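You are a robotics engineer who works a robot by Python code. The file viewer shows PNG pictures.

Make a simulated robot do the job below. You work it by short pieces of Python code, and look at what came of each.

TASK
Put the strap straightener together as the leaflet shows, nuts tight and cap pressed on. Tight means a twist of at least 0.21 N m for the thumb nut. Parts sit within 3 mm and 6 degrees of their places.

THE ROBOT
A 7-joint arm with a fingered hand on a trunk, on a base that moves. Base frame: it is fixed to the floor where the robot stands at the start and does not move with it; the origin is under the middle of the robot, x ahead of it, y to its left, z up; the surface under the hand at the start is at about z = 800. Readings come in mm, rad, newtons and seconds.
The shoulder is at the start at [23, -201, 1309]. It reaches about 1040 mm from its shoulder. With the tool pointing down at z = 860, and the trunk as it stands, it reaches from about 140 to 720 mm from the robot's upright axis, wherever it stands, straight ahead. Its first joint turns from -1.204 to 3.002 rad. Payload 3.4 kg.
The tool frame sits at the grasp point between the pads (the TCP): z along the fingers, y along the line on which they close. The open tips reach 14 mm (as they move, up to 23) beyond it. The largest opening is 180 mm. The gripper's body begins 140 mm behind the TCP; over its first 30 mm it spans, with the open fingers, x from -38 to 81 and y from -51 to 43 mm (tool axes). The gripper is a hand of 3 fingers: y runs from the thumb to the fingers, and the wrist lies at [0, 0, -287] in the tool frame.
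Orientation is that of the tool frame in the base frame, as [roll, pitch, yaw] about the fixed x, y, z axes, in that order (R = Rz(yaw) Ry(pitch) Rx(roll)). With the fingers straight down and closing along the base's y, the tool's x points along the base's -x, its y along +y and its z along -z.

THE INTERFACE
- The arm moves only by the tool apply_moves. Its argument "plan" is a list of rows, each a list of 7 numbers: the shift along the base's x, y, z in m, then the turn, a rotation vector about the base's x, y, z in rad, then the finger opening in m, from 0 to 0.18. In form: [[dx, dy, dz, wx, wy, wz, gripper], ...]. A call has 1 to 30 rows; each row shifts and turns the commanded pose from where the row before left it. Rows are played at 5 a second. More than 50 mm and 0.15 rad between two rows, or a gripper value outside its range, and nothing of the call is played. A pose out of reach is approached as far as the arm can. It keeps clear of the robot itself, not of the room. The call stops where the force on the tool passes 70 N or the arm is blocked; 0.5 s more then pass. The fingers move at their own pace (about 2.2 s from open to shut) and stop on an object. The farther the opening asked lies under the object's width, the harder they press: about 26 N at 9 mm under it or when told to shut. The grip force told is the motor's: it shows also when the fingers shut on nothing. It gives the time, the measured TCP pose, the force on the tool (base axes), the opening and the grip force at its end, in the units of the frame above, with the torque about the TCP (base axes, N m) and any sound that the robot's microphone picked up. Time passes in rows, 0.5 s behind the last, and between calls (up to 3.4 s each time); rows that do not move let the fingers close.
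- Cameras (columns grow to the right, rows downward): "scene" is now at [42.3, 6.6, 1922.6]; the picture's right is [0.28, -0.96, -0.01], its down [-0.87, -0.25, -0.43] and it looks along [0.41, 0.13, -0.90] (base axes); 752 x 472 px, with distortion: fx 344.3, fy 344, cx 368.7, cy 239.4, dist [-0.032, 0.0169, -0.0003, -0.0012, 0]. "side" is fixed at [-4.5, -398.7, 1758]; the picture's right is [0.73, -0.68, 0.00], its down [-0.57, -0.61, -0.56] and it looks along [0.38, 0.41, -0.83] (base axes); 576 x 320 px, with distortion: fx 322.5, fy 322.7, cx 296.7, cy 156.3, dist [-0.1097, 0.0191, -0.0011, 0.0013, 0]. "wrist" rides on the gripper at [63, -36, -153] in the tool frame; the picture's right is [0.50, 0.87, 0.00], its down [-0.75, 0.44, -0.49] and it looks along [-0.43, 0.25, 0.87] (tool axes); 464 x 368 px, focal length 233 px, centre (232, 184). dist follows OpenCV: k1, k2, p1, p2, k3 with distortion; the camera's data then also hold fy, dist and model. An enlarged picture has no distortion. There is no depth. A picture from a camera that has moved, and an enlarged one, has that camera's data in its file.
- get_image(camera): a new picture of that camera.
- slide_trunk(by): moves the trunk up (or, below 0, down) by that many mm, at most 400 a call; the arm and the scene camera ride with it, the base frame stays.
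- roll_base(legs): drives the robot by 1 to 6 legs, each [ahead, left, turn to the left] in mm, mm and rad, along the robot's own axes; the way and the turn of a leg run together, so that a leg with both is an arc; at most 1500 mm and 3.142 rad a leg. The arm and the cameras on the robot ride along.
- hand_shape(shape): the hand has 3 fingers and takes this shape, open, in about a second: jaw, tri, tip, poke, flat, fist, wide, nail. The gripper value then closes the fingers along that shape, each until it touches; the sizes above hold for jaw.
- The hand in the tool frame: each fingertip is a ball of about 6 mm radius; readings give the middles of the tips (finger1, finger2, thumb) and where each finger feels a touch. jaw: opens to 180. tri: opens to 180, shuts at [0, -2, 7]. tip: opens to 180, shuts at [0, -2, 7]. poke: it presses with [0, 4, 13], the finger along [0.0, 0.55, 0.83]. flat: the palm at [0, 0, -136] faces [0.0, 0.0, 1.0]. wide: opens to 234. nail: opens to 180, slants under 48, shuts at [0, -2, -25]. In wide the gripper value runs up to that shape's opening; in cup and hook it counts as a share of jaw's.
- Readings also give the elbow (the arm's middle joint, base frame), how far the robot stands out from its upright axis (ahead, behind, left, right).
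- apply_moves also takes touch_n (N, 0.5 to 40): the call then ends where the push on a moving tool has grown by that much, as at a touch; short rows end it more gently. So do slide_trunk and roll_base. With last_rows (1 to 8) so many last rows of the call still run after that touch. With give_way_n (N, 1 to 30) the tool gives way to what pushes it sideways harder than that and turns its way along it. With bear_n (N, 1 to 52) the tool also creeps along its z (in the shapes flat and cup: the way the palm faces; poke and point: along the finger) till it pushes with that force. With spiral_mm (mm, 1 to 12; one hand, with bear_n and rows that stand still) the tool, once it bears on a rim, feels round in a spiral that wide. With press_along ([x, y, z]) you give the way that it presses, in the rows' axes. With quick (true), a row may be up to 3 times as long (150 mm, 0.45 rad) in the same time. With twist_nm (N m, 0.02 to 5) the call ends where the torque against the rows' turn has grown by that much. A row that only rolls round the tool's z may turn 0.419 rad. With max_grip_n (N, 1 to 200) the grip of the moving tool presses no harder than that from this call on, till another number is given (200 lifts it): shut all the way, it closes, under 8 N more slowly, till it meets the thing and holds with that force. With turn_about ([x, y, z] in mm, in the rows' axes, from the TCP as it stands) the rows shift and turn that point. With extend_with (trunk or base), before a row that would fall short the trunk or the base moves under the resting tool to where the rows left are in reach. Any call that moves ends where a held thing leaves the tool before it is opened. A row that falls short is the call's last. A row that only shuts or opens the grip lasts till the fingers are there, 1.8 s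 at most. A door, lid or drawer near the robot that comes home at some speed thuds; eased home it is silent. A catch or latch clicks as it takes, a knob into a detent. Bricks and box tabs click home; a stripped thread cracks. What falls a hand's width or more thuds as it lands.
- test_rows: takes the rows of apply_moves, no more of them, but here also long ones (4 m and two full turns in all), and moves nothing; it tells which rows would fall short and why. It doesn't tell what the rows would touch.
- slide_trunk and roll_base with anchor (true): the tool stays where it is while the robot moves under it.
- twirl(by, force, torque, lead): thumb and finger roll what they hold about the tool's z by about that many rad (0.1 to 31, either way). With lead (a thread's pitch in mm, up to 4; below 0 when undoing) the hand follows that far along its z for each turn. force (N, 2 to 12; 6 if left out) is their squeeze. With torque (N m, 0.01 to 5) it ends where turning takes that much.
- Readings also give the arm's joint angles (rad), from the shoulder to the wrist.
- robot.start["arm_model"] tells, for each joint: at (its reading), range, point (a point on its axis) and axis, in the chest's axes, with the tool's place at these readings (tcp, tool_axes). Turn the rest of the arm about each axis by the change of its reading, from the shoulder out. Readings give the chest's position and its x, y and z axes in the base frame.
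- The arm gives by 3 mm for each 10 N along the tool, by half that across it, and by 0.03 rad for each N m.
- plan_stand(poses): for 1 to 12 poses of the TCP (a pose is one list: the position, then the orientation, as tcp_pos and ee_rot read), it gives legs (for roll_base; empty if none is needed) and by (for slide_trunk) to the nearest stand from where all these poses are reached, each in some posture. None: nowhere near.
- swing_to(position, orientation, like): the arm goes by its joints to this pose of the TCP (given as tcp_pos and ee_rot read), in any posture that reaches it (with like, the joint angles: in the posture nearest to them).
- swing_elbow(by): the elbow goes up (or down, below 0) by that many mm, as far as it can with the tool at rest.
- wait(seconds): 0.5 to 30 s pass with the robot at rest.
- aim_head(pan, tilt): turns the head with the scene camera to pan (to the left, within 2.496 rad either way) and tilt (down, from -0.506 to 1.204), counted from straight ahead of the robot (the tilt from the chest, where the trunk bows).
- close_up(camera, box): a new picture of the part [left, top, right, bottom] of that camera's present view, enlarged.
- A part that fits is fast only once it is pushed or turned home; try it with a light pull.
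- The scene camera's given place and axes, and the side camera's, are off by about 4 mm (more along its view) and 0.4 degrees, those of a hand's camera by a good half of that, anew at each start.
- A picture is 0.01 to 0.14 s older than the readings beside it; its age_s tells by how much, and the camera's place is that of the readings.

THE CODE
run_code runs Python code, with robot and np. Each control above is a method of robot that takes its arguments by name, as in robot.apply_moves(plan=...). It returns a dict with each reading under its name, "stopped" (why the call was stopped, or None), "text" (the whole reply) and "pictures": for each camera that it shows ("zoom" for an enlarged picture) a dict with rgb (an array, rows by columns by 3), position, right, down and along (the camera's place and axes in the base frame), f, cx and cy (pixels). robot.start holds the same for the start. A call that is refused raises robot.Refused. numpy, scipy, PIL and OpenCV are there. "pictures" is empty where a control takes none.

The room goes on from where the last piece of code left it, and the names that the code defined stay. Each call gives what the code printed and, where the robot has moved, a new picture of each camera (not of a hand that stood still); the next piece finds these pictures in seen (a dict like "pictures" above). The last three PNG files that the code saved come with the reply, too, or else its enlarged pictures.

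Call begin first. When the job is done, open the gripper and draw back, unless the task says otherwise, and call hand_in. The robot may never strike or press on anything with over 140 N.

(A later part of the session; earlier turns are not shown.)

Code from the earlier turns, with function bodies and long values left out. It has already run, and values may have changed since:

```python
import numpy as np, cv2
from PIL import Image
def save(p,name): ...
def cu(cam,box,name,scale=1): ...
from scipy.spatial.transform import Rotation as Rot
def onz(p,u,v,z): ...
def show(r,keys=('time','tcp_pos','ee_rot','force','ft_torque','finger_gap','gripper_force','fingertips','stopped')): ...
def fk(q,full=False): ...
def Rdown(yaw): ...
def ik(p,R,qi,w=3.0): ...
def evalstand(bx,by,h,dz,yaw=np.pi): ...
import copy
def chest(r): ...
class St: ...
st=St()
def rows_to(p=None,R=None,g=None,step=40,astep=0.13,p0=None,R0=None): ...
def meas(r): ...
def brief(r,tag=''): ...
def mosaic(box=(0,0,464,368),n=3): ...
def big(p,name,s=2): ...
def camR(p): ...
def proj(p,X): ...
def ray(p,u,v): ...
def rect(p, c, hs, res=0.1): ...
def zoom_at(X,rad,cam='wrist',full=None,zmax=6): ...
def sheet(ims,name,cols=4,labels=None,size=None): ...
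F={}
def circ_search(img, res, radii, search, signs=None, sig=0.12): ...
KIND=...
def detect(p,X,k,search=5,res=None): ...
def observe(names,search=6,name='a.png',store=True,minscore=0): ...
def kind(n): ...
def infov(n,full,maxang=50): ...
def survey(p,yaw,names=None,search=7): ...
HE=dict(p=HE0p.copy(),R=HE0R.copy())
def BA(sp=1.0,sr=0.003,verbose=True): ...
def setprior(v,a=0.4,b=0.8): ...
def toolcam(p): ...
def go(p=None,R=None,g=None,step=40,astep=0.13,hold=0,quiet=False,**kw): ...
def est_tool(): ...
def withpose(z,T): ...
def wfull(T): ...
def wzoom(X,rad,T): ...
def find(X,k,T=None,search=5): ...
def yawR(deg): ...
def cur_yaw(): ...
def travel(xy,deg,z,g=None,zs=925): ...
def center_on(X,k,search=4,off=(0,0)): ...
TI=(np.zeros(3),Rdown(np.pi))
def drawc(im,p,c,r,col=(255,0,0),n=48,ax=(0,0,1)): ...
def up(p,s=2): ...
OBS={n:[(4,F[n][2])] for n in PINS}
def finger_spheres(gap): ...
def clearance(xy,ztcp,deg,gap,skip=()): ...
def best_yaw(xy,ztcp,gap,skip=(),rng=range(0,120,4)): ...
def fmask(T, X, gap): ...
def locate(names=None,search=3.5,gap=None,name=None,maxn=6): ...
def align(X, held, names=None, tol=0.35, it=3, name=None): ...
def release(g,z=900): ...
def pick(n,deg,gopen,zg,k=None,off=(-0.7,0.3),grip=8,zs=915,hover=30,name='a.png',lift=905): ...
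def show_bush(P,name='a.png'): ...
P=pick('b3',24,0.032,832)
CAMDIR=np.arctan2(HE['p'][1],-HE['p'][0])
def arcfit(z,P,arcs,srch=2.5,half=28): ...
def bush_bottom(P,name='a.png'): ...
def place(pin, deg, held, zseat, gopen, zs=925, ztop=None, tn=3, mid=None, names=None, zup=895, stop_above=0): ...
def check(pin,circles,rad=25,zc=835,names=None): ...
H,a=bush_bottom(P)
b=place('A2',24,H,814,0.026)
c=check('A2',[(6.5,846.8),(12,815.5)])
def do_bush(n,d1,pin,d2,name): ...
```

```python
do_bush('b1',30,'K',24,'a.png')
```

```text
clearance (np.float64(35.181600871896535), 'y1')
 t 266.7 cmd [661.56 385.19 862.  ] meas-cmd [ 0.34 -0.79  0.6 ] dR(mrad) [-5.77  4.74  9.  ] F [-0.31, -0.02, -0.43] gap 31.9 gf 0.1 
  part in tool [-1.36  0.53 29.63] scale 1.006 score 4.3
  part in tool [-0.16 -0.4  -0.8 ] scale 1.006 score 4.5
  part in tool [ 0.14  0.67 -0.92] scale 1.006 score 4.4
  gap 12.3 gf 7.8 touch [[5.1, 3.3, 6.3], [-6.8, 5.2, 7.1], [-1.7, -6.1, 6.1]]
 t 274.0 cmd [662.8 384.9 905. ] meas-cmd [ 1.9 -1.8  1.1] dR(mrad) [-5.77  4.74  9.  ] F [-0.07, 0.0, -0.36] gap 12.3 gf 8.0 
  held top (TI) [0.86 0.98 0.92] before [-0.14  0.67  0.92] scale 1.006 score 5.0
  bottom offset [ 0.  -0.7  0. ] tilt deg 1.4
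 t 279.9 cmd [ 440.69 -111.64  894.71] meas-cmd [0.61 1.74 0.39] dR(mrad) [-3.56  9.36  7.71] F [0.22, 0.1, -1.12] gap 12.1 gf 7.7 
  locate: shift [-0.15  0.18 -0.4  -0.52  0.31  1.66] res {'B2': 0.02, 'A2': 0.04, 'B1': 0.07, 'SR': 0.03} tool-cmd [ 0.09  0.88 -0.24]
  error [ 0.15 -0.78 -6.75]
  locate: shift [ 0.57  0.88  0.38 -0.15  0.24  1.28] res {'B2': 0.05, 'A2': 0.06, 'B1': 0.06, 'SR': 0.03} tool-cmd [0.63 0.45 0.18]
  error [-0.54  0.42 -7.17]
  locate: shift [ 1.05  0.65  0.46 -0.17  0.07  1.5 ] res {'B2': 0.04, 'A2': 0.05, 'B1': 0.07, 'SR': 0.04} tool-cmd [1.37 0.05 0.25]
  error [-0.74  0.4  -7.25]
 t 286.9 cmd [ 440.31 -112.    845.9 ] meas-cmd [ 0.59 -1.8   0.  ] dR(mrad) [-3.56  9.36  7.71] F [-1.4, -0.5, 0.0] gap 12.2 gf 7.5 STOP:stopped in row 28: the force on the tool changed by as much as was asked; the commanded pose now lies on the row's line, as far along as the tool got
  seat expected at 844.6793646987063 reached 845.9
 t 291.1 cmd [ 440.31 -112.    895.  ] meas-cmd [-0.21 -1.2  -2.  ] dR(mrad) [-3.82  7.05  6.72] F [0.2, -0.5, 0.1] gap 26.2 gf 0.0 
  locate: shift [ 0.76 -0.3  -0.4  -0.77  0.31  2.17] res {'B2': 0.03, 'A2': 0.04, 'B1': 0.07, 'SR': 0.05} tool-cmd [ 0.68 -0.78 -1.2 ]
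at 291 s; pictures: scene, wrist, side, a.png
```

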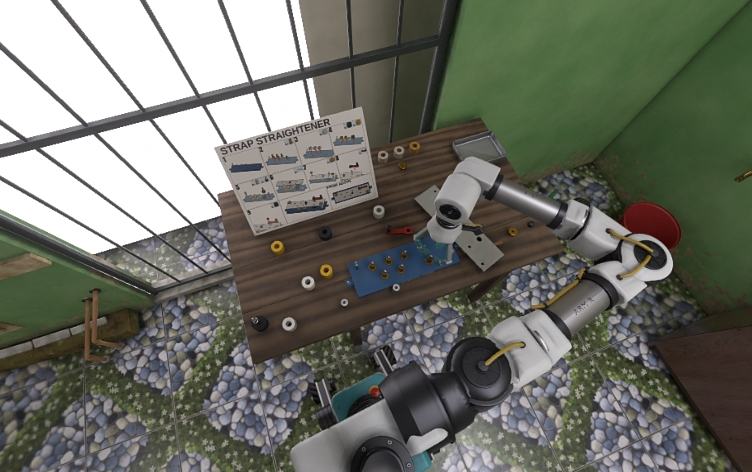

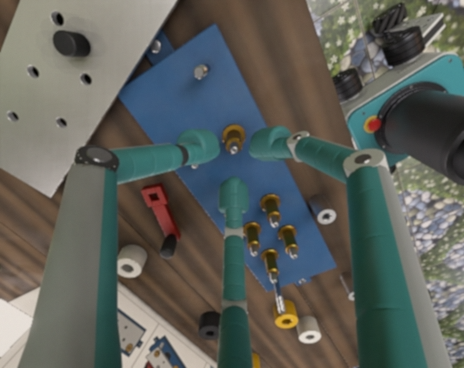

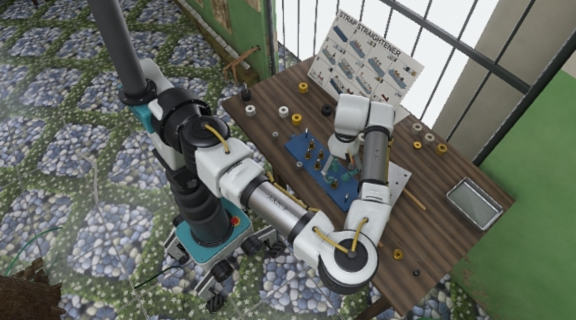

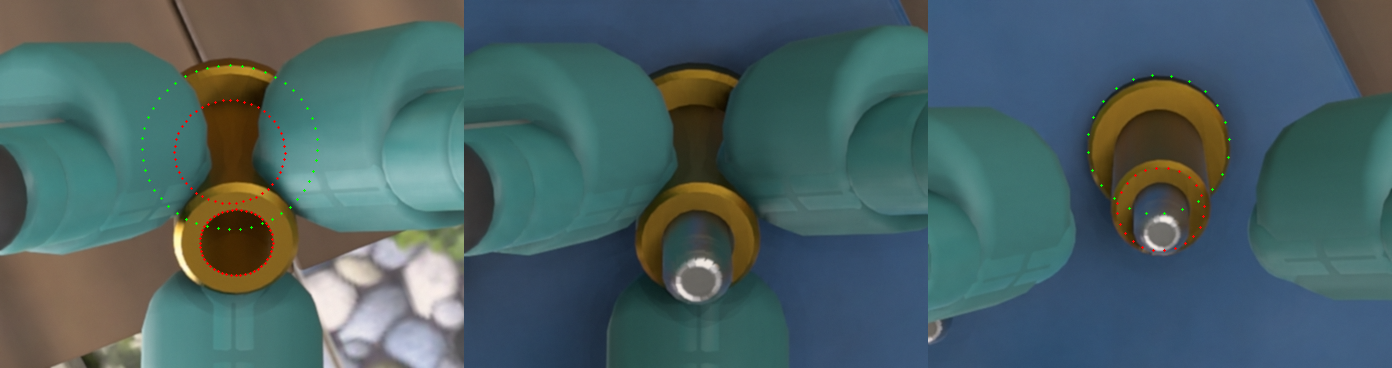

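```python
def relevel(a=0.6):
    Rm=meas(st.r)[1]; st.R=Rot.from_rotvec(a*Rot.from_matrix(Rm@st.R.T).as_rotvec()).as_matrix()@st.R
_travel=travel
def travel(xy,deg,z,g=None,zs=925):
    relevel(); return _travel(xy,deg,z,g,zs)
save_obs=copy.deepcopy(OBS)
for n,rr in [('A1',18),('A2',18),('A3',18),('B1',18),('B2',18),('K',21)]:
    for zt in (847.5,853):
        L=best_yaw(F[n],zt,2*rr+8,skip=(n,)); b=max(L,key=lambda x:x[0][0]); print(n,zt,round(b[0][0],1),b[0][1],b[1],[round(x[0][0]) for x in L])
    OBS[n].append((rr,846))
OBS=save_obs
for n in ['w1','w2','w3','y1','y2','k']:
    L=best_yaw(F[n],829,54,skip=(n,)); print(n,F[n],[round(x[0][0]) for x in L])
```

```text
A1 847.5 2.8 B1 88 [-6, -5, -3, -1, 2, 0, -3, -5, -8, -11, -12, -10, -8, -10, -12, -13, -11, -9, -7, -5, -2, 0, 3, 2, 0, -3, -5, -6, -7, -7]
A1 853 3.9 A2 92 [-5, -3, -1, 2, 3, 0, -3, -5, -8, -11, -12, -10, -8, -9, -12, -12, -11, -8, -6, -4, -2, 1, 3, 4, 2, 0, -3, -5, -6, -6]
A2 847.5 1.6 B1 16 [-8, -6, -3, -1, 2, 0, -2, -5, -7, -9, -11, -12, -12, -12, -12, -13, -12, -11, -10, -7, -5, -3, -2, -4, -7, -9, -11, -12, -12, -10]
A2 853 2.2 B1 16 [-7, -5, -3, 0, 2, 1, -1, -3, -5, -6, -7, -7, -7, -9, -12, -12, -11, -8, -6, -5, -3, -1, -1, -3, -5, -8, -11, -12, -12, -10]
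A3 847.5 1.6 B2 16 [-8, -6, -3, -1, 2, 0, -2, -5, -7, -9, -11, -12, -12, -12, -12, -12, -12, -11, -10, -7, -5, -3, -2, -4, -7, -9, -11, -12, -12, -10]
A3 853 2.2 B2 16 [-7, -5, -3, 0, 2, 1, -1, -3, -5, -6, -7, -7, -7, -7, -7, -7, -7, -7, -6, -5, -3, -1, -1, -3, -5, -8, -11, -12, -12, -10]
B1 847.5 -3.7 A2 84 [-13, -12, -12, -12, -12, -12, -10, -12, -12, -12, -12, -12, -12, -12, -12, -12, -12, -12, -11, -9, -6, -4, -6, -9, -11, -12, -12, -12, -12, -12]
B1 853 -2.3 A2 84 [-12, -11, -8, -7, -7, -7, -7, -7, -7, -7, -8, -11, -12, -12, -10, -7, -7, -7, -7, -6, -4, -2, -4, -6, -7, -7, -7, -7, -9, -12]
B2 847.5 -3.7 A3 84 [-13, -12, -12, -12, -12, -12, -10, -12, -12, -12, -12, -12, -12, -12, -12, -12, -12, -12, -11, -9, -6, -4, -6, -9, -11, -12, -12, -12, -12, -12]
B2 853 -2.3 A3 84 [-12, -11, -8, -7, -7, -7, -7, -7, -7, -7, -8, -11, -12, -12, -10, -7, -7, -7, -7, -6, -4, -2, -4, -6, -7, -7, -7, -7, -9, -12]
K 847.5 10.8 D 48 [9, 9, 7, 5, 4, 3, 3, 4, 5, 6, 8, 10, 11, 8, 5, 3, 0, -3, -5, -7, -8, -8, -8, -8, -6, -3, 0, 2, 5, 6]
K 853 12.2 D 48 [9, 11, 9, 8, 7, 6, 6, 6, 7, 8, 10, 12, 12, 10, 7, 5, 2, 0, -1, -2, -3, -3, -3, -3, -2, 0, 2, 4, 6, 7]
w1 [535.14 246.16 826.9 ] [-7, -8, -8, -8, -8, -7, -6, -4, -1, 1, 4, 7, 11, 14, 17, 20, 22, 25, 25, 22, 19, 16, 13, 10, 7, 4, 1, -2, -4, -6]
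w2 [444.69 339.95 826.29] [18, 16, 13, 11, 7, 2, -3, -8, -10, -9, -5, 0, 5, 10, 12, 15, 17, 20, 23, 27, 30, 33, 36, 39, 37, 34, 31, 28, 24, 21]
w3 [660.75 -51.67 828.  ] [97, 95, 94, 94, 94, 92, 91, 91, 91, 92, 93, 95, 97, 100, 101, 101, 101, 102, 103, 105, 107, 110, 113, 116, 116, 112, 108, 104, 101, 99]
y1 [681.65 289.76 827.96] [77, 78, 79, 80, 82, 83, 81, 80, 78, 77, 76, 76, 75, 76, 77, 78, 79, 81, 83, 85, 87, 86, 84, 82, 80, 79, 78, 77, 76, 76]
y2 [545.6  183.58 826.89] [20, 22, 25, 25, 22, 19, 16, 13, 10, 7, 4, 1, -2, -4, -6, -7, -8, -8, -8, -8, -7, -6, -4, -1, 1, 4, 7, 11, 14, 17]
k [665.13 133.78 828.  ] [53, 53, 53, 53, 54, 55, 56, 58, 59, 62, 64, 66, 69, 72, 74, 76, 79, 82, 80, 77, 74, 71, 68, 66, 63, 61, 59, 57, 55, 54]
at 291 s; pictures: none, as the robot has not moved
```

```python
F['w3'][2]=828
travel(F['w3'],24,865,g=0.054,zs=915)
T=est_tool(); P,sc,s,im,z=find(F['w3'],'roller',T,6); print(P,sc,s)
z=wzoom(P-[0,0,10],28,T); a=up(z,2)
drawc(a,z,P,17); drawc(a,z,P,8.8);drawc(a,z,P-[0,0,1],7.8,(0,255,0)); drawc(a,z,P-[0,0,26.5],18,(0,0,255))
Image.fromarray(a).save('a.png'); Image.fromarray(rect(z,P,22,0.05)).save('b.png')
```

```text
t 294.9 cmd [660.75 -51.67 865.  ] meas-cmd [ 2.65  0.17 -1.5 ] dR(mrad) [-3.56  9.36  7.71] F [0.5, -0.05, -0.56] gap 54.7 gf 0.1 
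[659.96 -48.33 828.  ] 0.997 4.157380252211876
at 295 s; pictures: scene, wrist, side, a.png, b.png
```

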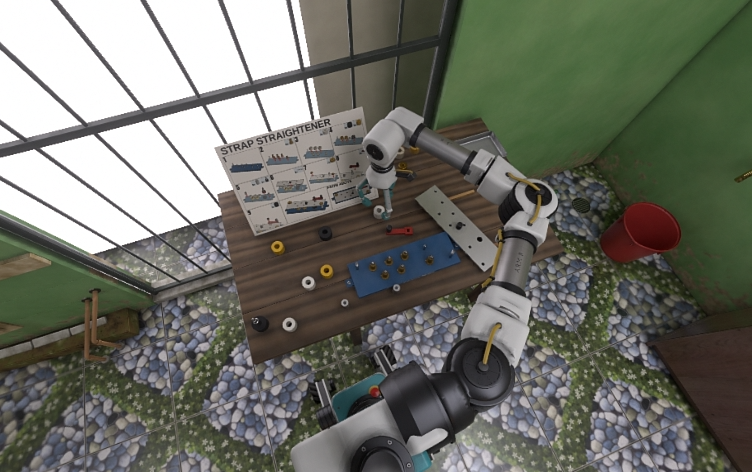

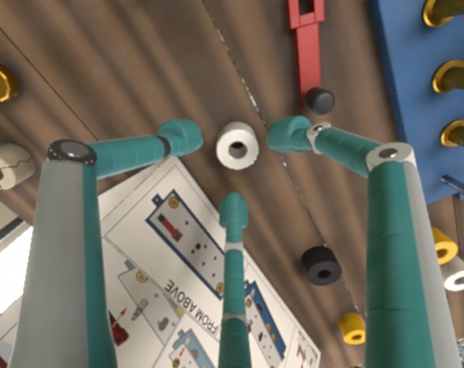

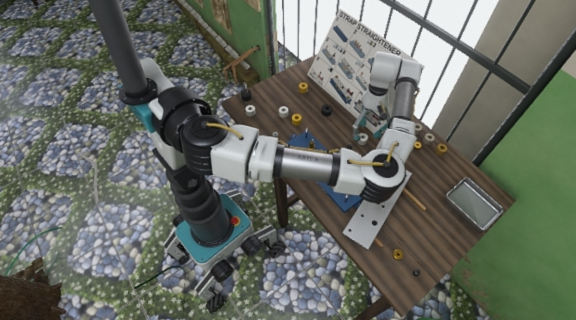

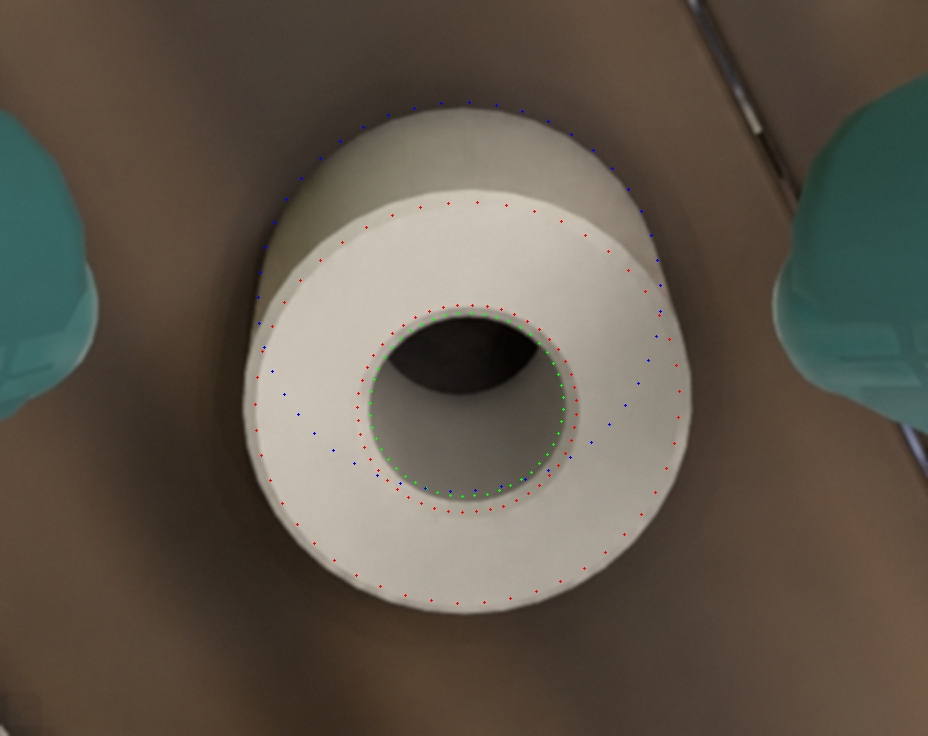

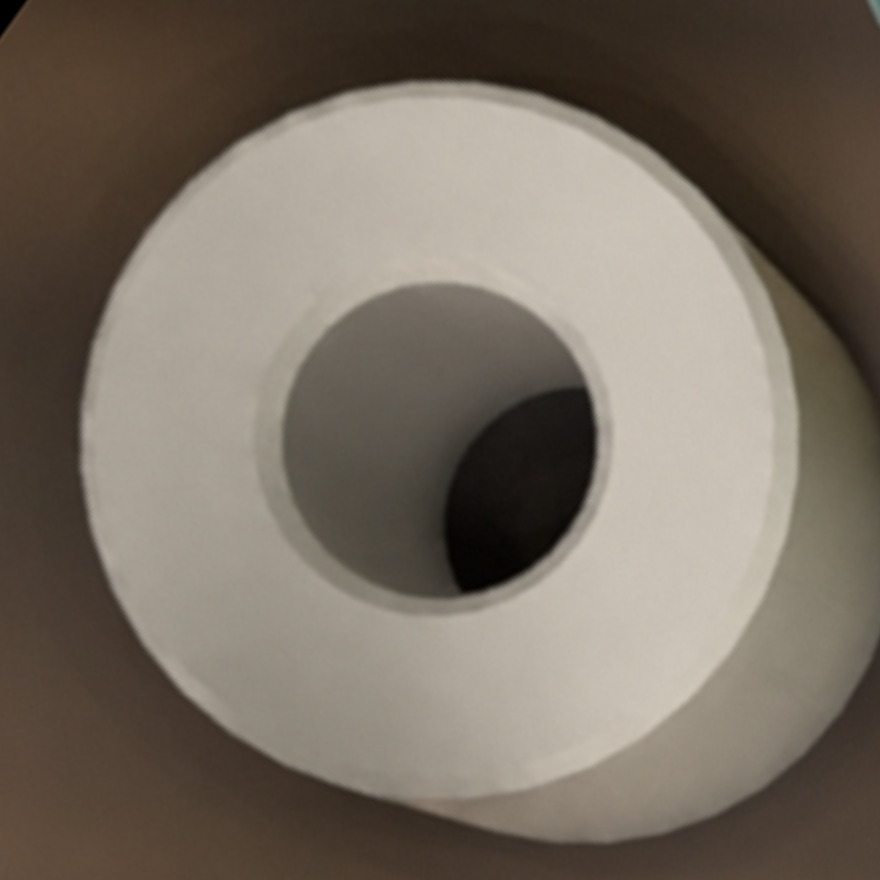

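```python
KIND['roller']=([18.0,7.85],[0,0])
F['w3']=P.copy()
for n in ['w1','w2','w3','y1','y2','k']: F[n][2]=827
def roller_bottom(P,rr=18):
    z2=wzoom(np.array([0,0,-14.]),30,TI)
    d=arcfit(z2,P,[(rr,-25.3,30)])
    a=up(z2,1); drawc(a,z2,P,7.85); drawc(a,z2,P,rr); drawc(a,z2,P+d-[0,0,25.3],rr,(0,255,0))
    print('  bottom offset',d,'tilt deg %.1f'%np.degrees(np.linalg.norm(d)/25.3))
    return P+d-[0,0,26.2],a
P=pick('w3',24,0.052,829.5,off=(-0.3,0.5),grip=10,hover=28)
H,a=roller_bottom(P); sheet([a],'a.png',size=800)
```

```text
clearance (np.float64(91.94547064939235), 'A3')
 t 297.9 cmd [659.96 -48.33 857.5 ] meas-cmd [ 0.04  0.93 -0.1 ] dR(mrad) [ 0.27 -2.07 -1.29] F [0.04, -0.12, 0.07] gap 52.0 gf 0.0 
  part in tool [ 0.06  0.08 30.46] scale 1.003 score 8.4
  part in tool [-0.24  1.46  2.78] scale 1.000 score 8.3
  part in tool [-0.36  0.11  2.46] scale 1.000 score 8.3
  gap 33.1 gf 10.0 touch [[14.6, 9.6, 7.2], [-13.9, 6.8, 6.5], [-0.5, -18.1, 6.2]]
 t 305.2 cmd [659.35 -48.   905.  ] meas-cmd [ 1.55 -1.2   0.2 ] dR(mrad) [ 2.27 -1.18 -1.28] F [-0.67, 0.39, -0.16] gap 32.7 gf 10.1 
  held top (TI) [-1.35 -0.4  -2.46] before [ 0.36  0.11 -2.46] scale 1.000 score 7.2
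  bottom offset [ 0.1 -0.3  0. ] tilt deg 0.7
at 305 s; pictures: scene, wrist, side, a.png
```

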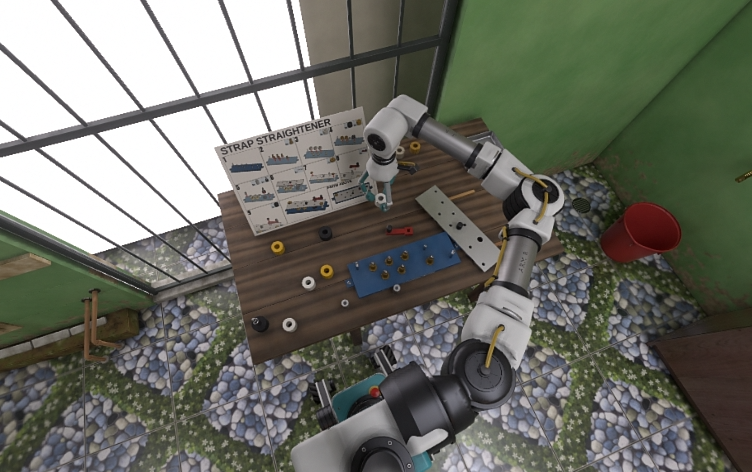

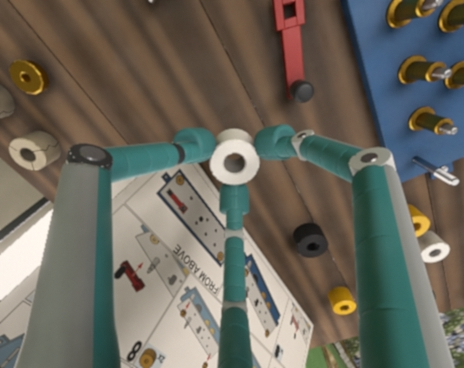

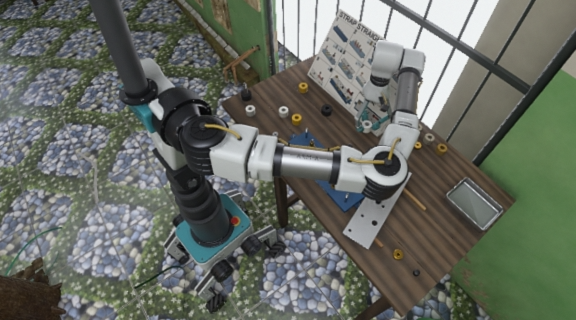

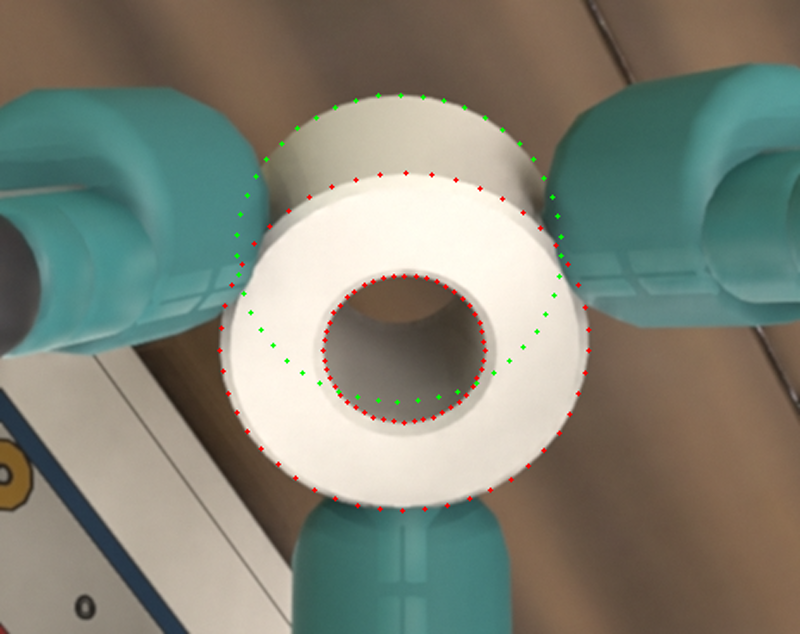

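```python
b=place('A1',89,H,818,0.042); OBS['A1'].append((18,846))
c=check('A1',[(18,845),(18,819.7)],rad=30); sheet([a,b,c],'a.png',3)
```

```text
t 309.8 cmd [497.5   55.05 892.93] meas-cmd [ 1.3   1.55 -1.03] dR(mrad) [-0.99  0.61 -0.75] F [-0.05, 0.17, -0.52] gap 33.8 gf 10.2 
  locate: shift [ 0.01  0.32 -0.19 -0.46  0.12 -0.74] res {'A2': 0.06, 'B2': 0.02, 'A3': 0.05, 'SL': 0.04} tool-cmd [ 0.53  0.94 -0.6 ]
  error [-0.51 -0.91 -6.4 ]
  locate: shift [-0.05  0.18 -0.5  -0.42  0.3  -0.87] res {'A2': 0.04, 'B2': 0.03, 'A3': 0.01, 'SL': 0.05} tool-cmd [ 0.72  0.4  -0.91]
  error [-0.18  0.54 -6.09]
  locate: shift [-0.18  0.26 -0.36  0.24  0.52 -0.57] res {'A2': 0.04, 'B2': 0.13, 'A3': 0.12, 'SL': 0.05} tool-cmd [ 0.53  0.47 -1.29]
  error [ 0.19 -0.08 -5.71]
 t 316.4 cmd [496.8   54.69 846.  ] meas-cmd [ 0.9  -0.49  0.  ] dR(mrad) [ 1.01  0.57 -0.75] F [-0.5, 1.1, 1.5] gap 32.5 gf 9.7 STOP:stopped in row 25: the force on the tool changed by as much as was asked; the commanded pose now lies on the row's line, as far along as the tool got
  seat expected at 846.66042782811 reached 846.0
 t 320.4 cmd [496.8   54.69 895.  ] meas-cmd [-0.3  -0.29  1.1 ] dR(mrad) [-0.99  0.61 -0.75] F [-0.9, 0.5, 0.5] gap 41.9 gf 0.0 
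  locate: shift [-0.02 -0.09  1.49 -0.71  0.15 -0.74] res {'A2': 0.06, 'B2': 0.03, 'A3': 0.08, 'SL': 0.01} tool-cmd [-0.15 -0.21  1.93]
at 320 s; pictures: scene, wrist, side, a.png
```

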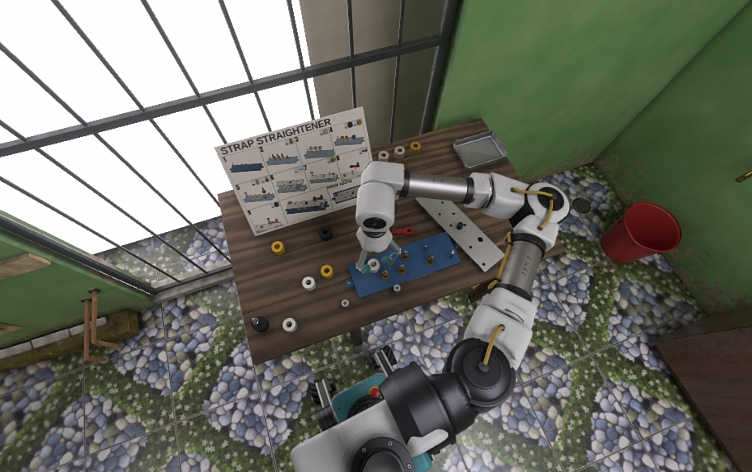

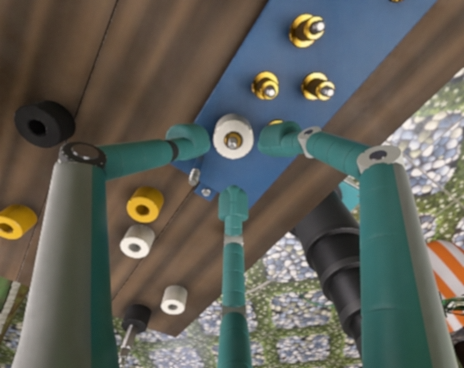

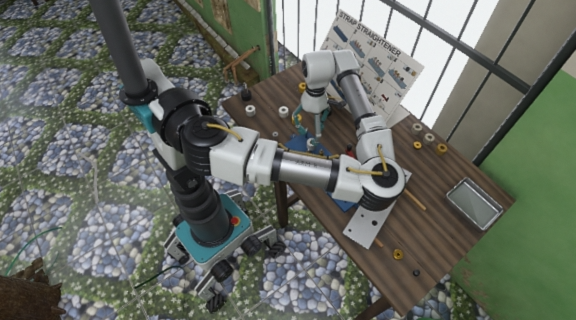

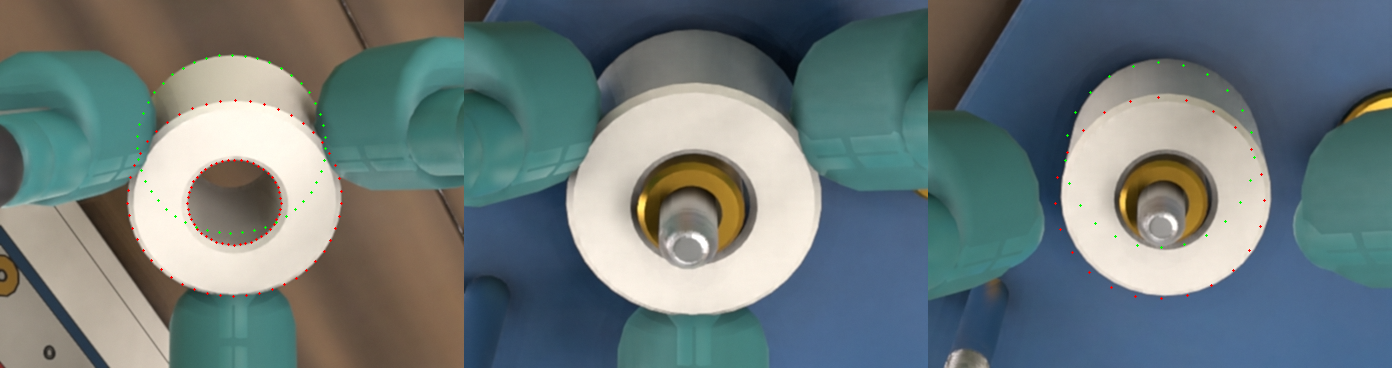

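```python
def do_roller(n,d1,pin,d2,name,rr=18,stop_above=0,zg=829.5,k=None):
    P=pick(n,d1,(2*rr+16)/1000,zg,k=k,off=(-0.3,0.5),grip=10,hover=28); H,a=roller_bottom(P,rr)
    b=place(pin,d2,H,818,(2*rr+6)/1000,stop_above=stop_above); OBS[pin].append((rr,846))
    c=check(pin,[(rr,845),(rr,819.7)],rad=32); sheet([a,b,c],name,3)
do_roller('w1',70,'A2',17,'a.png')
```

```text
clearance (np.float64(25.91039727834304), 'y2')
 t 324.8 cmd [535.14 246.16 857.5 ] meas-cmd [1.56 0.34 1.  ] dR(mrad) [-3.02  0.46  3.86] F [-0.06, -0.28, 0.05] gap 52.4 gf 0.0 
  part in tool [ 0.2   0.75 30.9 ] scale 0.997 score 7.6
  part in tool [-0.34 -0.54  2.9 ] scale 0.997 score 7.9
  part in tool [0.24 0.67 2.02] scale 0.991 score 7.8
  gap 30.4 gf 7.2 touch [[15.6, 10.2, 6.8], [-15.7, 8.8, 6.4], [0.1, -16.0, 7.0]]
 t 332.8 cmd [535.73 245.46 905.  ] meas-cmd [-0.33 -0.86  0.2 ] dR(mrad) [-3.02  0.46  3.86] F [-0.08, -0.23, 0.25] gap 31.6 gf 7.1 
  held top (TI) [-2.34  1.09 -2.02] before [-0.24  0.67 -2.02] scale 0.994 score 6.9
  bottom offset [ 0.5 -0.2  0. ] tilt deg 1.2
 t 336.7 cmd [495.     1.79 892.52] meas-cmd [ 1.2  -0.39  0.38] dR(mrad) [-3.81 -3.25 -2.12] F [0.26, -0.17, -0.54] gap 31.5 gf 7.3 
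  locate: shift [ 0.1  -0.28  0.53 -0.71  0.05  0.34] res {'B2': 0.02, 'A3': 0.04, 'A1': 0.03, 'D': 0.04, 'SL': 0.04} tool-cmd [ 0.58 -0.44  0.68]
  error [-0.65  0.54 -7.67]
  locate: shift [ 0.59 -0.51  0.27 -0.47  0.05  0.31] res {'B2': 0.06, 'A1': 0.03, 'A3': 0.04, 'D': 0.05, 'SL': 0.03} tool-cmd [ 0.86 -0.44  0.42]
  error [-0.27 -0.   -7.41]
 t 343.0 cmd [494.35   2.33 847.5 ] meas-cmd [-0.35  0.27  0.  ] dR(mrad) [-4.39 -1.34 -2.11] F [0.1, -1.3, 1.8] gap 31.6 gf 9.1 STOP:stopped in row 25: the force on the tool changed by as much as was asked; the commanded pose now lies on the row's line, as far along as the tool got
  seat expected at 846.2214340973433 reached 847.5
 t 347.2 cmd [494.35   2.33 895.  ] meas-cmd [-1.05 -1.53 -0.4 ] dR(mrad) [-3.81 -3.25 -2.12] F [0.6, 0.1, -0.4] gap 43.2 gf 0.0 
  locate: shift [ 0.09 -0.1  -0.99 -0.65  0.15  0.32] res {'B2': 0.03, 'A3': 0.04, 'A1': 0.03, 'D': 0.02, 'SL': 0.05} tool-cmd [-0.32 -0.71 -1.15]
at 347 s; pictures: scene, wrist, side, a.png
```

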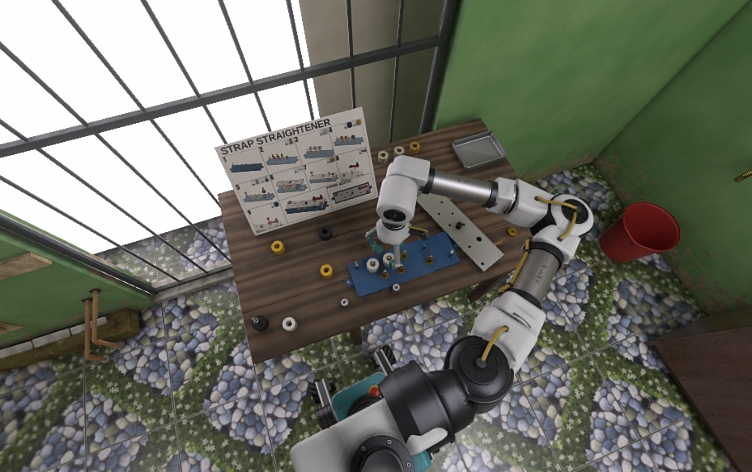

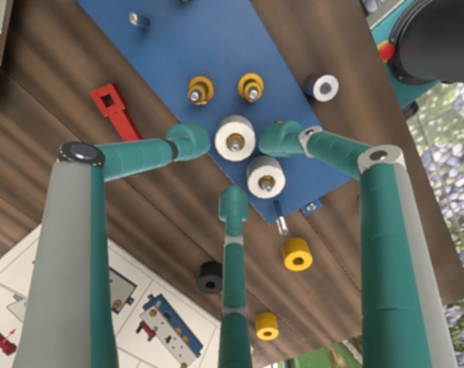

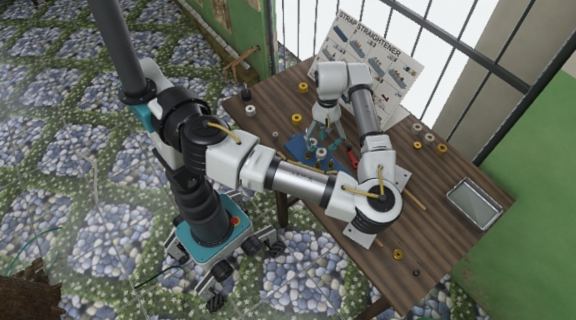

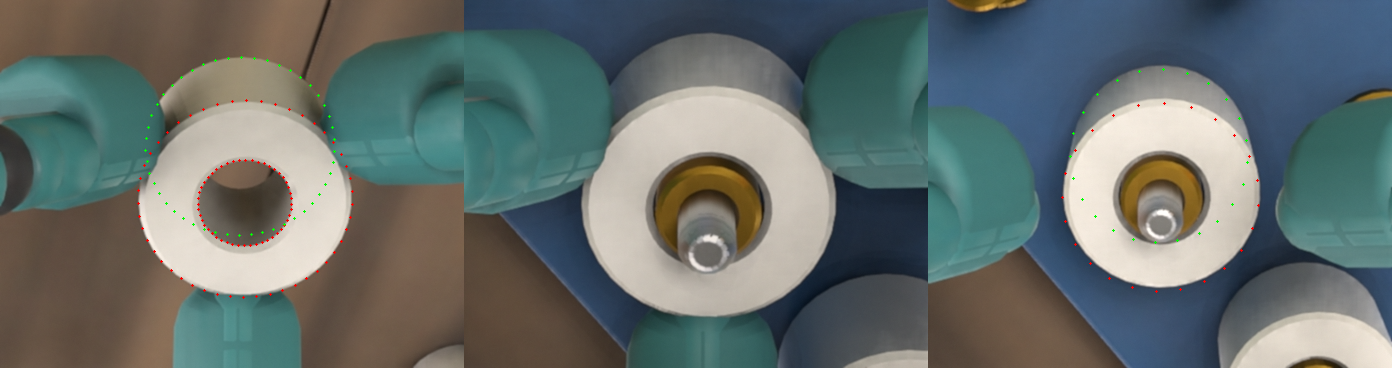

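```python
do_roller('w2',92,'A3',17,'a.png')
```

```text
clearance (np.float64(39.24183788965071), 'drv')
 t 352.1 cmd [444.69 339.95 857.5 ] meas-cmd [ 1.31 -0.75 -1.5 ] dR(mrad) [ 4.91  2.76 -2.1 ] F [0.37, -0.04, -0.2] gap 52.8 gf 0.0 
  part in tool [ 0.51  0.22 29.9 ] scale 0.994 score 7.4
  part in tool [-1.17  1.    2.23] scale 0.997 score 7.7
  part in tool [-0.49  0.21  2.5 ] scale 0.997 score 7.7
  gap 33.4 gf 9.6 touch [[15.0, 8.5, 7.3], [-15.3, 8.5, 7.2], [-0.3, -18.2, 6.1]]
 t 360.0 cmd [444.47 340.01 905.  ] meas-cmd [ 0.03 -0.51  0.1 ] dR(mrad) [ 4.91  2.76 -2.1 ] F [-0.16, 0.0, 0.01] gap 33.0 gf 9.9 
  held top (TI) [-0.33 -0.77 -2.5 ] before [ 0.49  0.21 -2.5 ] scale 1.000 score 7.0
  bottom offset [ 0.3 -0.1  0. ] tilt deg 0.7
 t 365.1 cmd [487.57 -48.7  892.89] meas-cmd [0.23 0.4  0.61] dR(mrad) [-0.49  2.99 -0.11] F [0.16, 0.01, -0.42] gap 32.7 gf 10.0 
  locate: shift [ 0.41  0.26  0.4  -0.13  0.41  0.43] res {'A2': 0.06, 'D': 0.03, 'K': 0.04, 'B1': 0.07, 'A1': 0.02, 'SL': 0.05} tool-cmd [0.5  0.43 0.64]
  error [-0.42 -0.41 -7.64]
  locate: shift [ 0.66  0.3   0.24 -0.32  0.42  0.82] res {'A2': 0.05, 'D': 0.04, 'K': 0.06, 'B1': 0.07, 'A1': 0.02, 'SL': 0.06} tool-cmd [0.88 0.42 0.37]
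  error [-0.37 -0.02 -7.37]
 t 371.3 cmd [487.15 -49.11 846.8 ] meas-cmd [-0.55 -0.99  0.  ] dR(mrad) [ 0.65  3.33 -0.12] F [-1.0, -0.2, 0.9] gap 32.6 gf 9.9 STOP:stopped in row 25: the force on the tool changed by as much as was asked; the commanded pose now lies on the row's line, as far along as the tool got
  seat expected at 846.7024439225167 reached 846.8
 t 375.2 cmd [487.15 -49.11 895.  ] meas-cmd [ 1.15 -0.59 -0.6 ] dR(mrad) [-0.49  2.99 -0.11] F [0.1, 0.5, 0.0] gap 40.7 gf 0.0 
  locate: shift [ 0.69  0.66 -0.4  -0.11  0.21  0.61] res {'A2': 0.06, 'D': 0.03, 'K': 0.04, 'B1': 0.05, 'A1': 0.02, 'SL': 0.04} tool-cmd [ 1.15  0.42 -0.64]
at 375 s; pictures: scene, wrist, side, a.png
```

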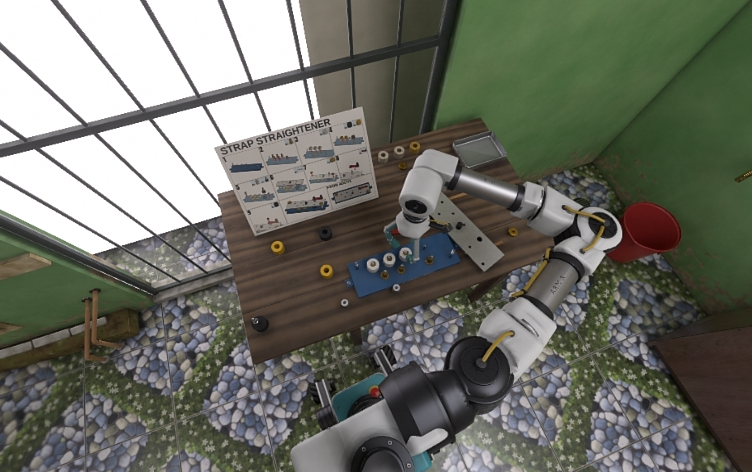

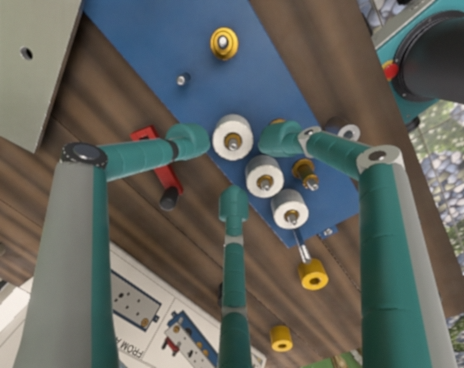

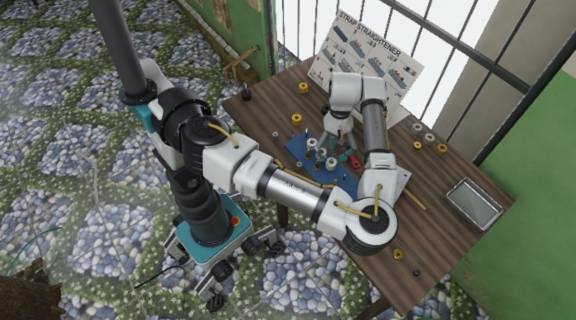

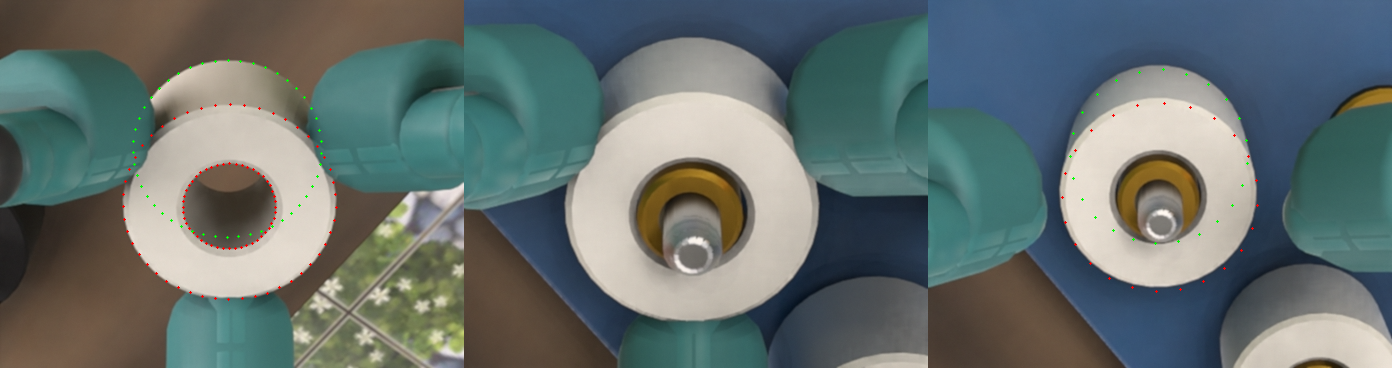

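```python
def do_yellow(n,d1,pin,name):
    rr=18
    P=pick(n,d1,0.052,830,off=(-0.3,0.5),grip=10,hover=28); H,a=roller_bottom(P,rr)
    b=place(pin,84,H,818,0.042,stop_above=7,tn=2.5); OBS[pin].append((rr,846))
    c=check(pin,[(rr,844),(rr,818.7)],rad=32); sheet([a,b,c],name,3)
do_yellow('y2',50,'B1','a.png')
```

```text
clearance (np.float64(49.63288179701519), 's1')
 t 379.1 cmd [545.6  183.58 858.  ] meas-cmd [-0.1  -0.28  0.4 ] dR(mrad) [-1.28  3.15  3.93] F [0.32, 0.11, -0.32] gap 50.6 gf 0.1 
  part in tool [-0.5   0.51 31.16] scale 0.997 score 7.5
  part in tool [-0.06  0.23  2.88] scale 0.997 score 7.8
  gap 31.1 gf 9.9 touch [[14.7, 9.1, 6.7], [-17.7, 10.2, 6.3], [-0.5, -14.8, 7.2]]
 t 385.7 cmd [545.72 183.75 905.  ] meas-cmd [ 0.18 -0.75 -1.1 ] dR(mrad) [-1.91  0.83  3.93] F [-0.36, 0.41, 0.0] gap 31.0 gf 9.5 
  held top (TI) [ 0.84  2.2  -2.88] before [ 0.06  0.23 -2.88] scale 0.997 score 6.5
  bottom offset [ 0.  -0.1  0. ] tilt deg 0.2
 t 389.4 cmd [460.8   30.59 893.4 ] meas-cmd [-2.3  -0.29  0.5 ] dR(mrad) [-3.91  1.02 -5.49] F [0.18, 0.14, -0.57] gap 30.1 gf 10.3 
  locate: shift [-1.02 -0.56  1.    0.45 -0.19 -0.41] res {'A2': 0.1, 'B2': 0.02, 'A3': 0.04, 'SL': 0.06} tool-cmd [-1.94 -0.68  1.2 ]
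  error [ 1.95  0.75 -8.19]
  locate: shift [-1.04 -0.73  0.76  0.32 -0.07 -0.44] res {'A2': 0.07, 'B2': 0.0, 'A3': 0.03, 'SL': 0.04} tool-cmd [-1.14 -1.26  0.96]
  error [-0.79  0.59 -7.96]
  locate: shift [-1.16 -0.27  1.22  0.46 -0.15 -0.54] res {'A2': 0.07, 'B2': 0.02, 'A3': 0.03, 'SL': 0.05} tool-cmd [-0.87 -0.88  1.42]
  error [-0.28 -0.38 -8.42]
 t 395.2 cmd [461.96  31.93 854.08] meas-cmd [-0.26 -0.93 -0.88] dR(mrad) [-3.91  1.02 -5.49] F [-1.8, 0.8, -0.3] gap 30.8 gf 10.3 
  seat expected at 847.0801500590737 reached 854.0801500590737
 t 399.2 cmd [461.96  31.93 895.  ] meas-cmd [ 0.14 -0.83  0.2 ] dR(mrad) [-3.91  1.02 -5.49] F [0.4, -0.1, -0.3] gap 41.6 gf 0.1 
  locate: shift [-0.52 -1.14  0.4   0.35 -0.15 -0.34] res {'A2': 0.08, 'B2': 0.03, 'A3': 0.02, 'SL': 0.04} tool-cmd [-0.46 -1.48  0.48]
at 399 s; pictures: scene, wrist, side, a.png
```

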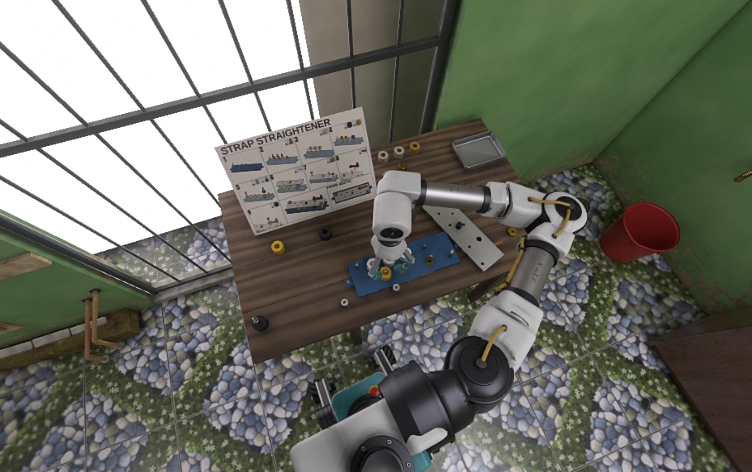

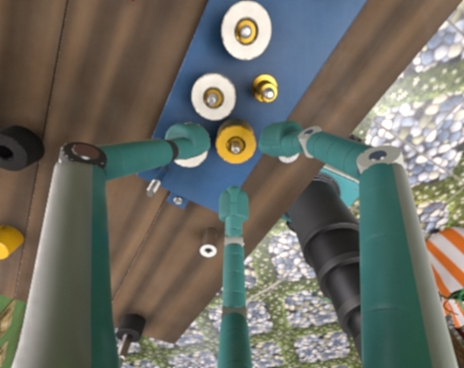

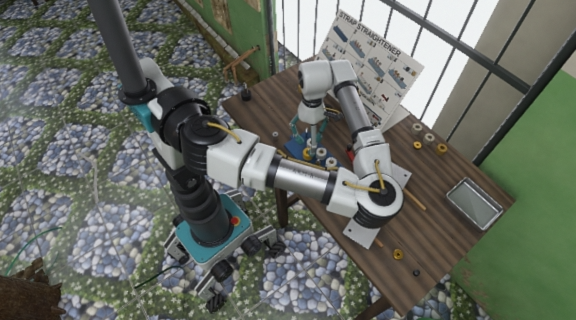

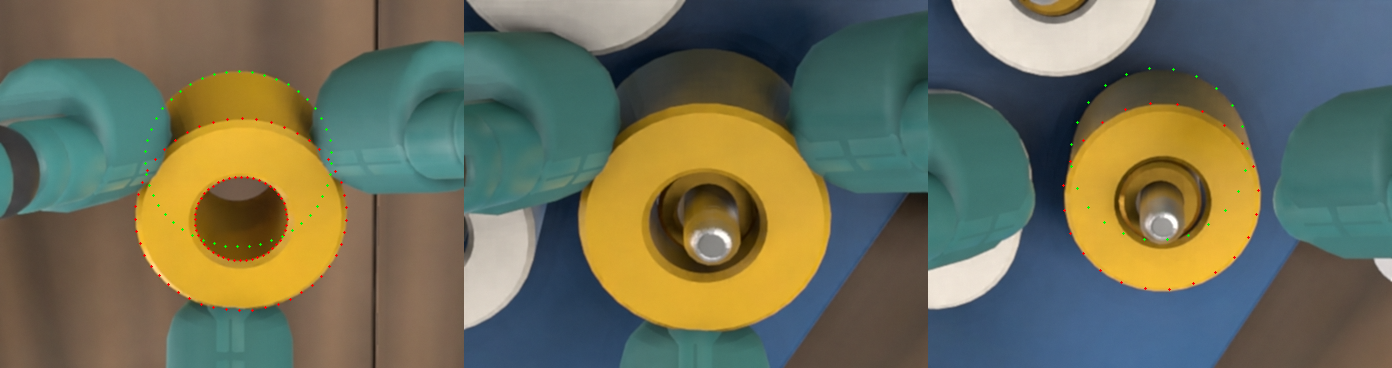

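```python
do_yellow('y1',28,'B2','a.png')
travel(F['k'],28,860,g=0.060,zs=915)
T=est_tool(); P,sc,s,im,z=find(F['k'],([21,7.85],[0,0]),T,6); print(P,sc,s)
z=wzoom(P-[0,0,10],30,T); a=up(z,2); a=(255*(a/255.)**0.6).astype(np.uint8)
drawc(a,z,P,21); drawc(a,z,P,7.85,(0,255,0)); drawc(a,z,P-[0,0,25.3],21,(0,0,255))
Image.fromarray(a).save('b.png')
```

```text
clearance (np.float64(88.96064858791847), 'k')
 t 403.7 cmd [681.65 289.76 858.  ] meas-cmd [ 0.65 -0.06 -2.3 ] dR(mrad) [ 2.39 -3.26 -4.1 ] F [-0.17, 0.13, -0.17] gap 51.3 gf 0.1 
  part in tool [-0.93  1.28 30.08] scale 1.003 score 7.8
  part in tool [ 0.28 -0.28  2.  ] scale 0.997 score 7.9
  part in tool [-1.02  0.82  2.76] scale 1.000 score 7.9
  gap 32.5 gf 9.9 touch [[16.0, 9.0, 7.0], [-16.2, 9.9, 7.3], [-0.3, -15.8, 7.1]]
 t 410.8 cmd [681.7  289.78 905.  ] meas-cmd [0.6  0.32 0.6 ] dR(mrad) [ 2.39 -3.26 -4.1 ] F [0.29, 0.08, -0.19] gap 32.5 gf 9.6 
  held top (TI) [ 0.5   1.67 -2.76] before [ 1.02  0.82 -2.76] scale 1.003 score 6.7
  bottom offset [-0.1 -0.2  0. ] tilt deg 0.5
 t 415.6 cmd [455.05 -20.54 893.17] meas-cmd [ 0.95 -1.56  0.03] dR(mrad) [-1.5   4.78 -2.49] F [-0.08, 0.3, -0.4] gap 31.8 gf 10.7 
  locate: shift [-0.51 -1.06 -0.65  0.59  0.39  0.12] res {'A3': 0.1, 'B1': 0.08, 'A1': 0.05, 'K': 0.1, 'D': 0.02, 'SL': 0.06} tool-cmd [-0.12 -1.69 -0.64]
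  error [ 0.25  1.7  -6.37]
  locate: shift [-0.48 -0.68  0.02  0.68  0.32  0.43] res {'A3': 0.11, 'B1': 0.08, 'A1': 0.05, 'K': 0.06, 'SL': 0.05} tool-cmd [-0.11 -1.26 -0.09]
  error [-0.01 -0.43 -6.92]
 t 420.5 cmd [455.29 -18.84 853.96] meas-cmd [-0.39 -0.96 -0.46] dR(mrad) [-1.4   5.77 -1.49] F [0.7, 0.1, -0.3] gap 31.8 gf 10.2 
  seat expected at 846.9636517625959 reached 853.9636517625959
 t 424.3 cmd [455.29 -18.84 895.  ] meas-cmd [ 0.41 -2.36 -0.1 ] dR(mrad) [-2.5   4.88 -0.49] F [0.0, 0.0, 0.0] gap 43.0 gf 0.0 
  locate: shift [-0.07 -0.15 -0.57  1.11 -0.1  -1.09] res {'A3': 0.13, 'A1': 0.05, 'K': 0.07, 'SL': 0.03} tool-cmd [ 0.1  -1.09 -0.61]
 t 428.9 cmd [665.13 133.78 860.  ] meas-cmd [ 0.97 -1.58 -0.4 ] dR(mrad) [ 0.89 -2.93  2.9 ] F [0.14, 0.33, -0.13] gap 60.4 gf 0.1 
[665.07 138.19 827.  ] 0.997 5.102295347276968
at 429 s; pictures: scene, wrist, side, a.png, b.png
```

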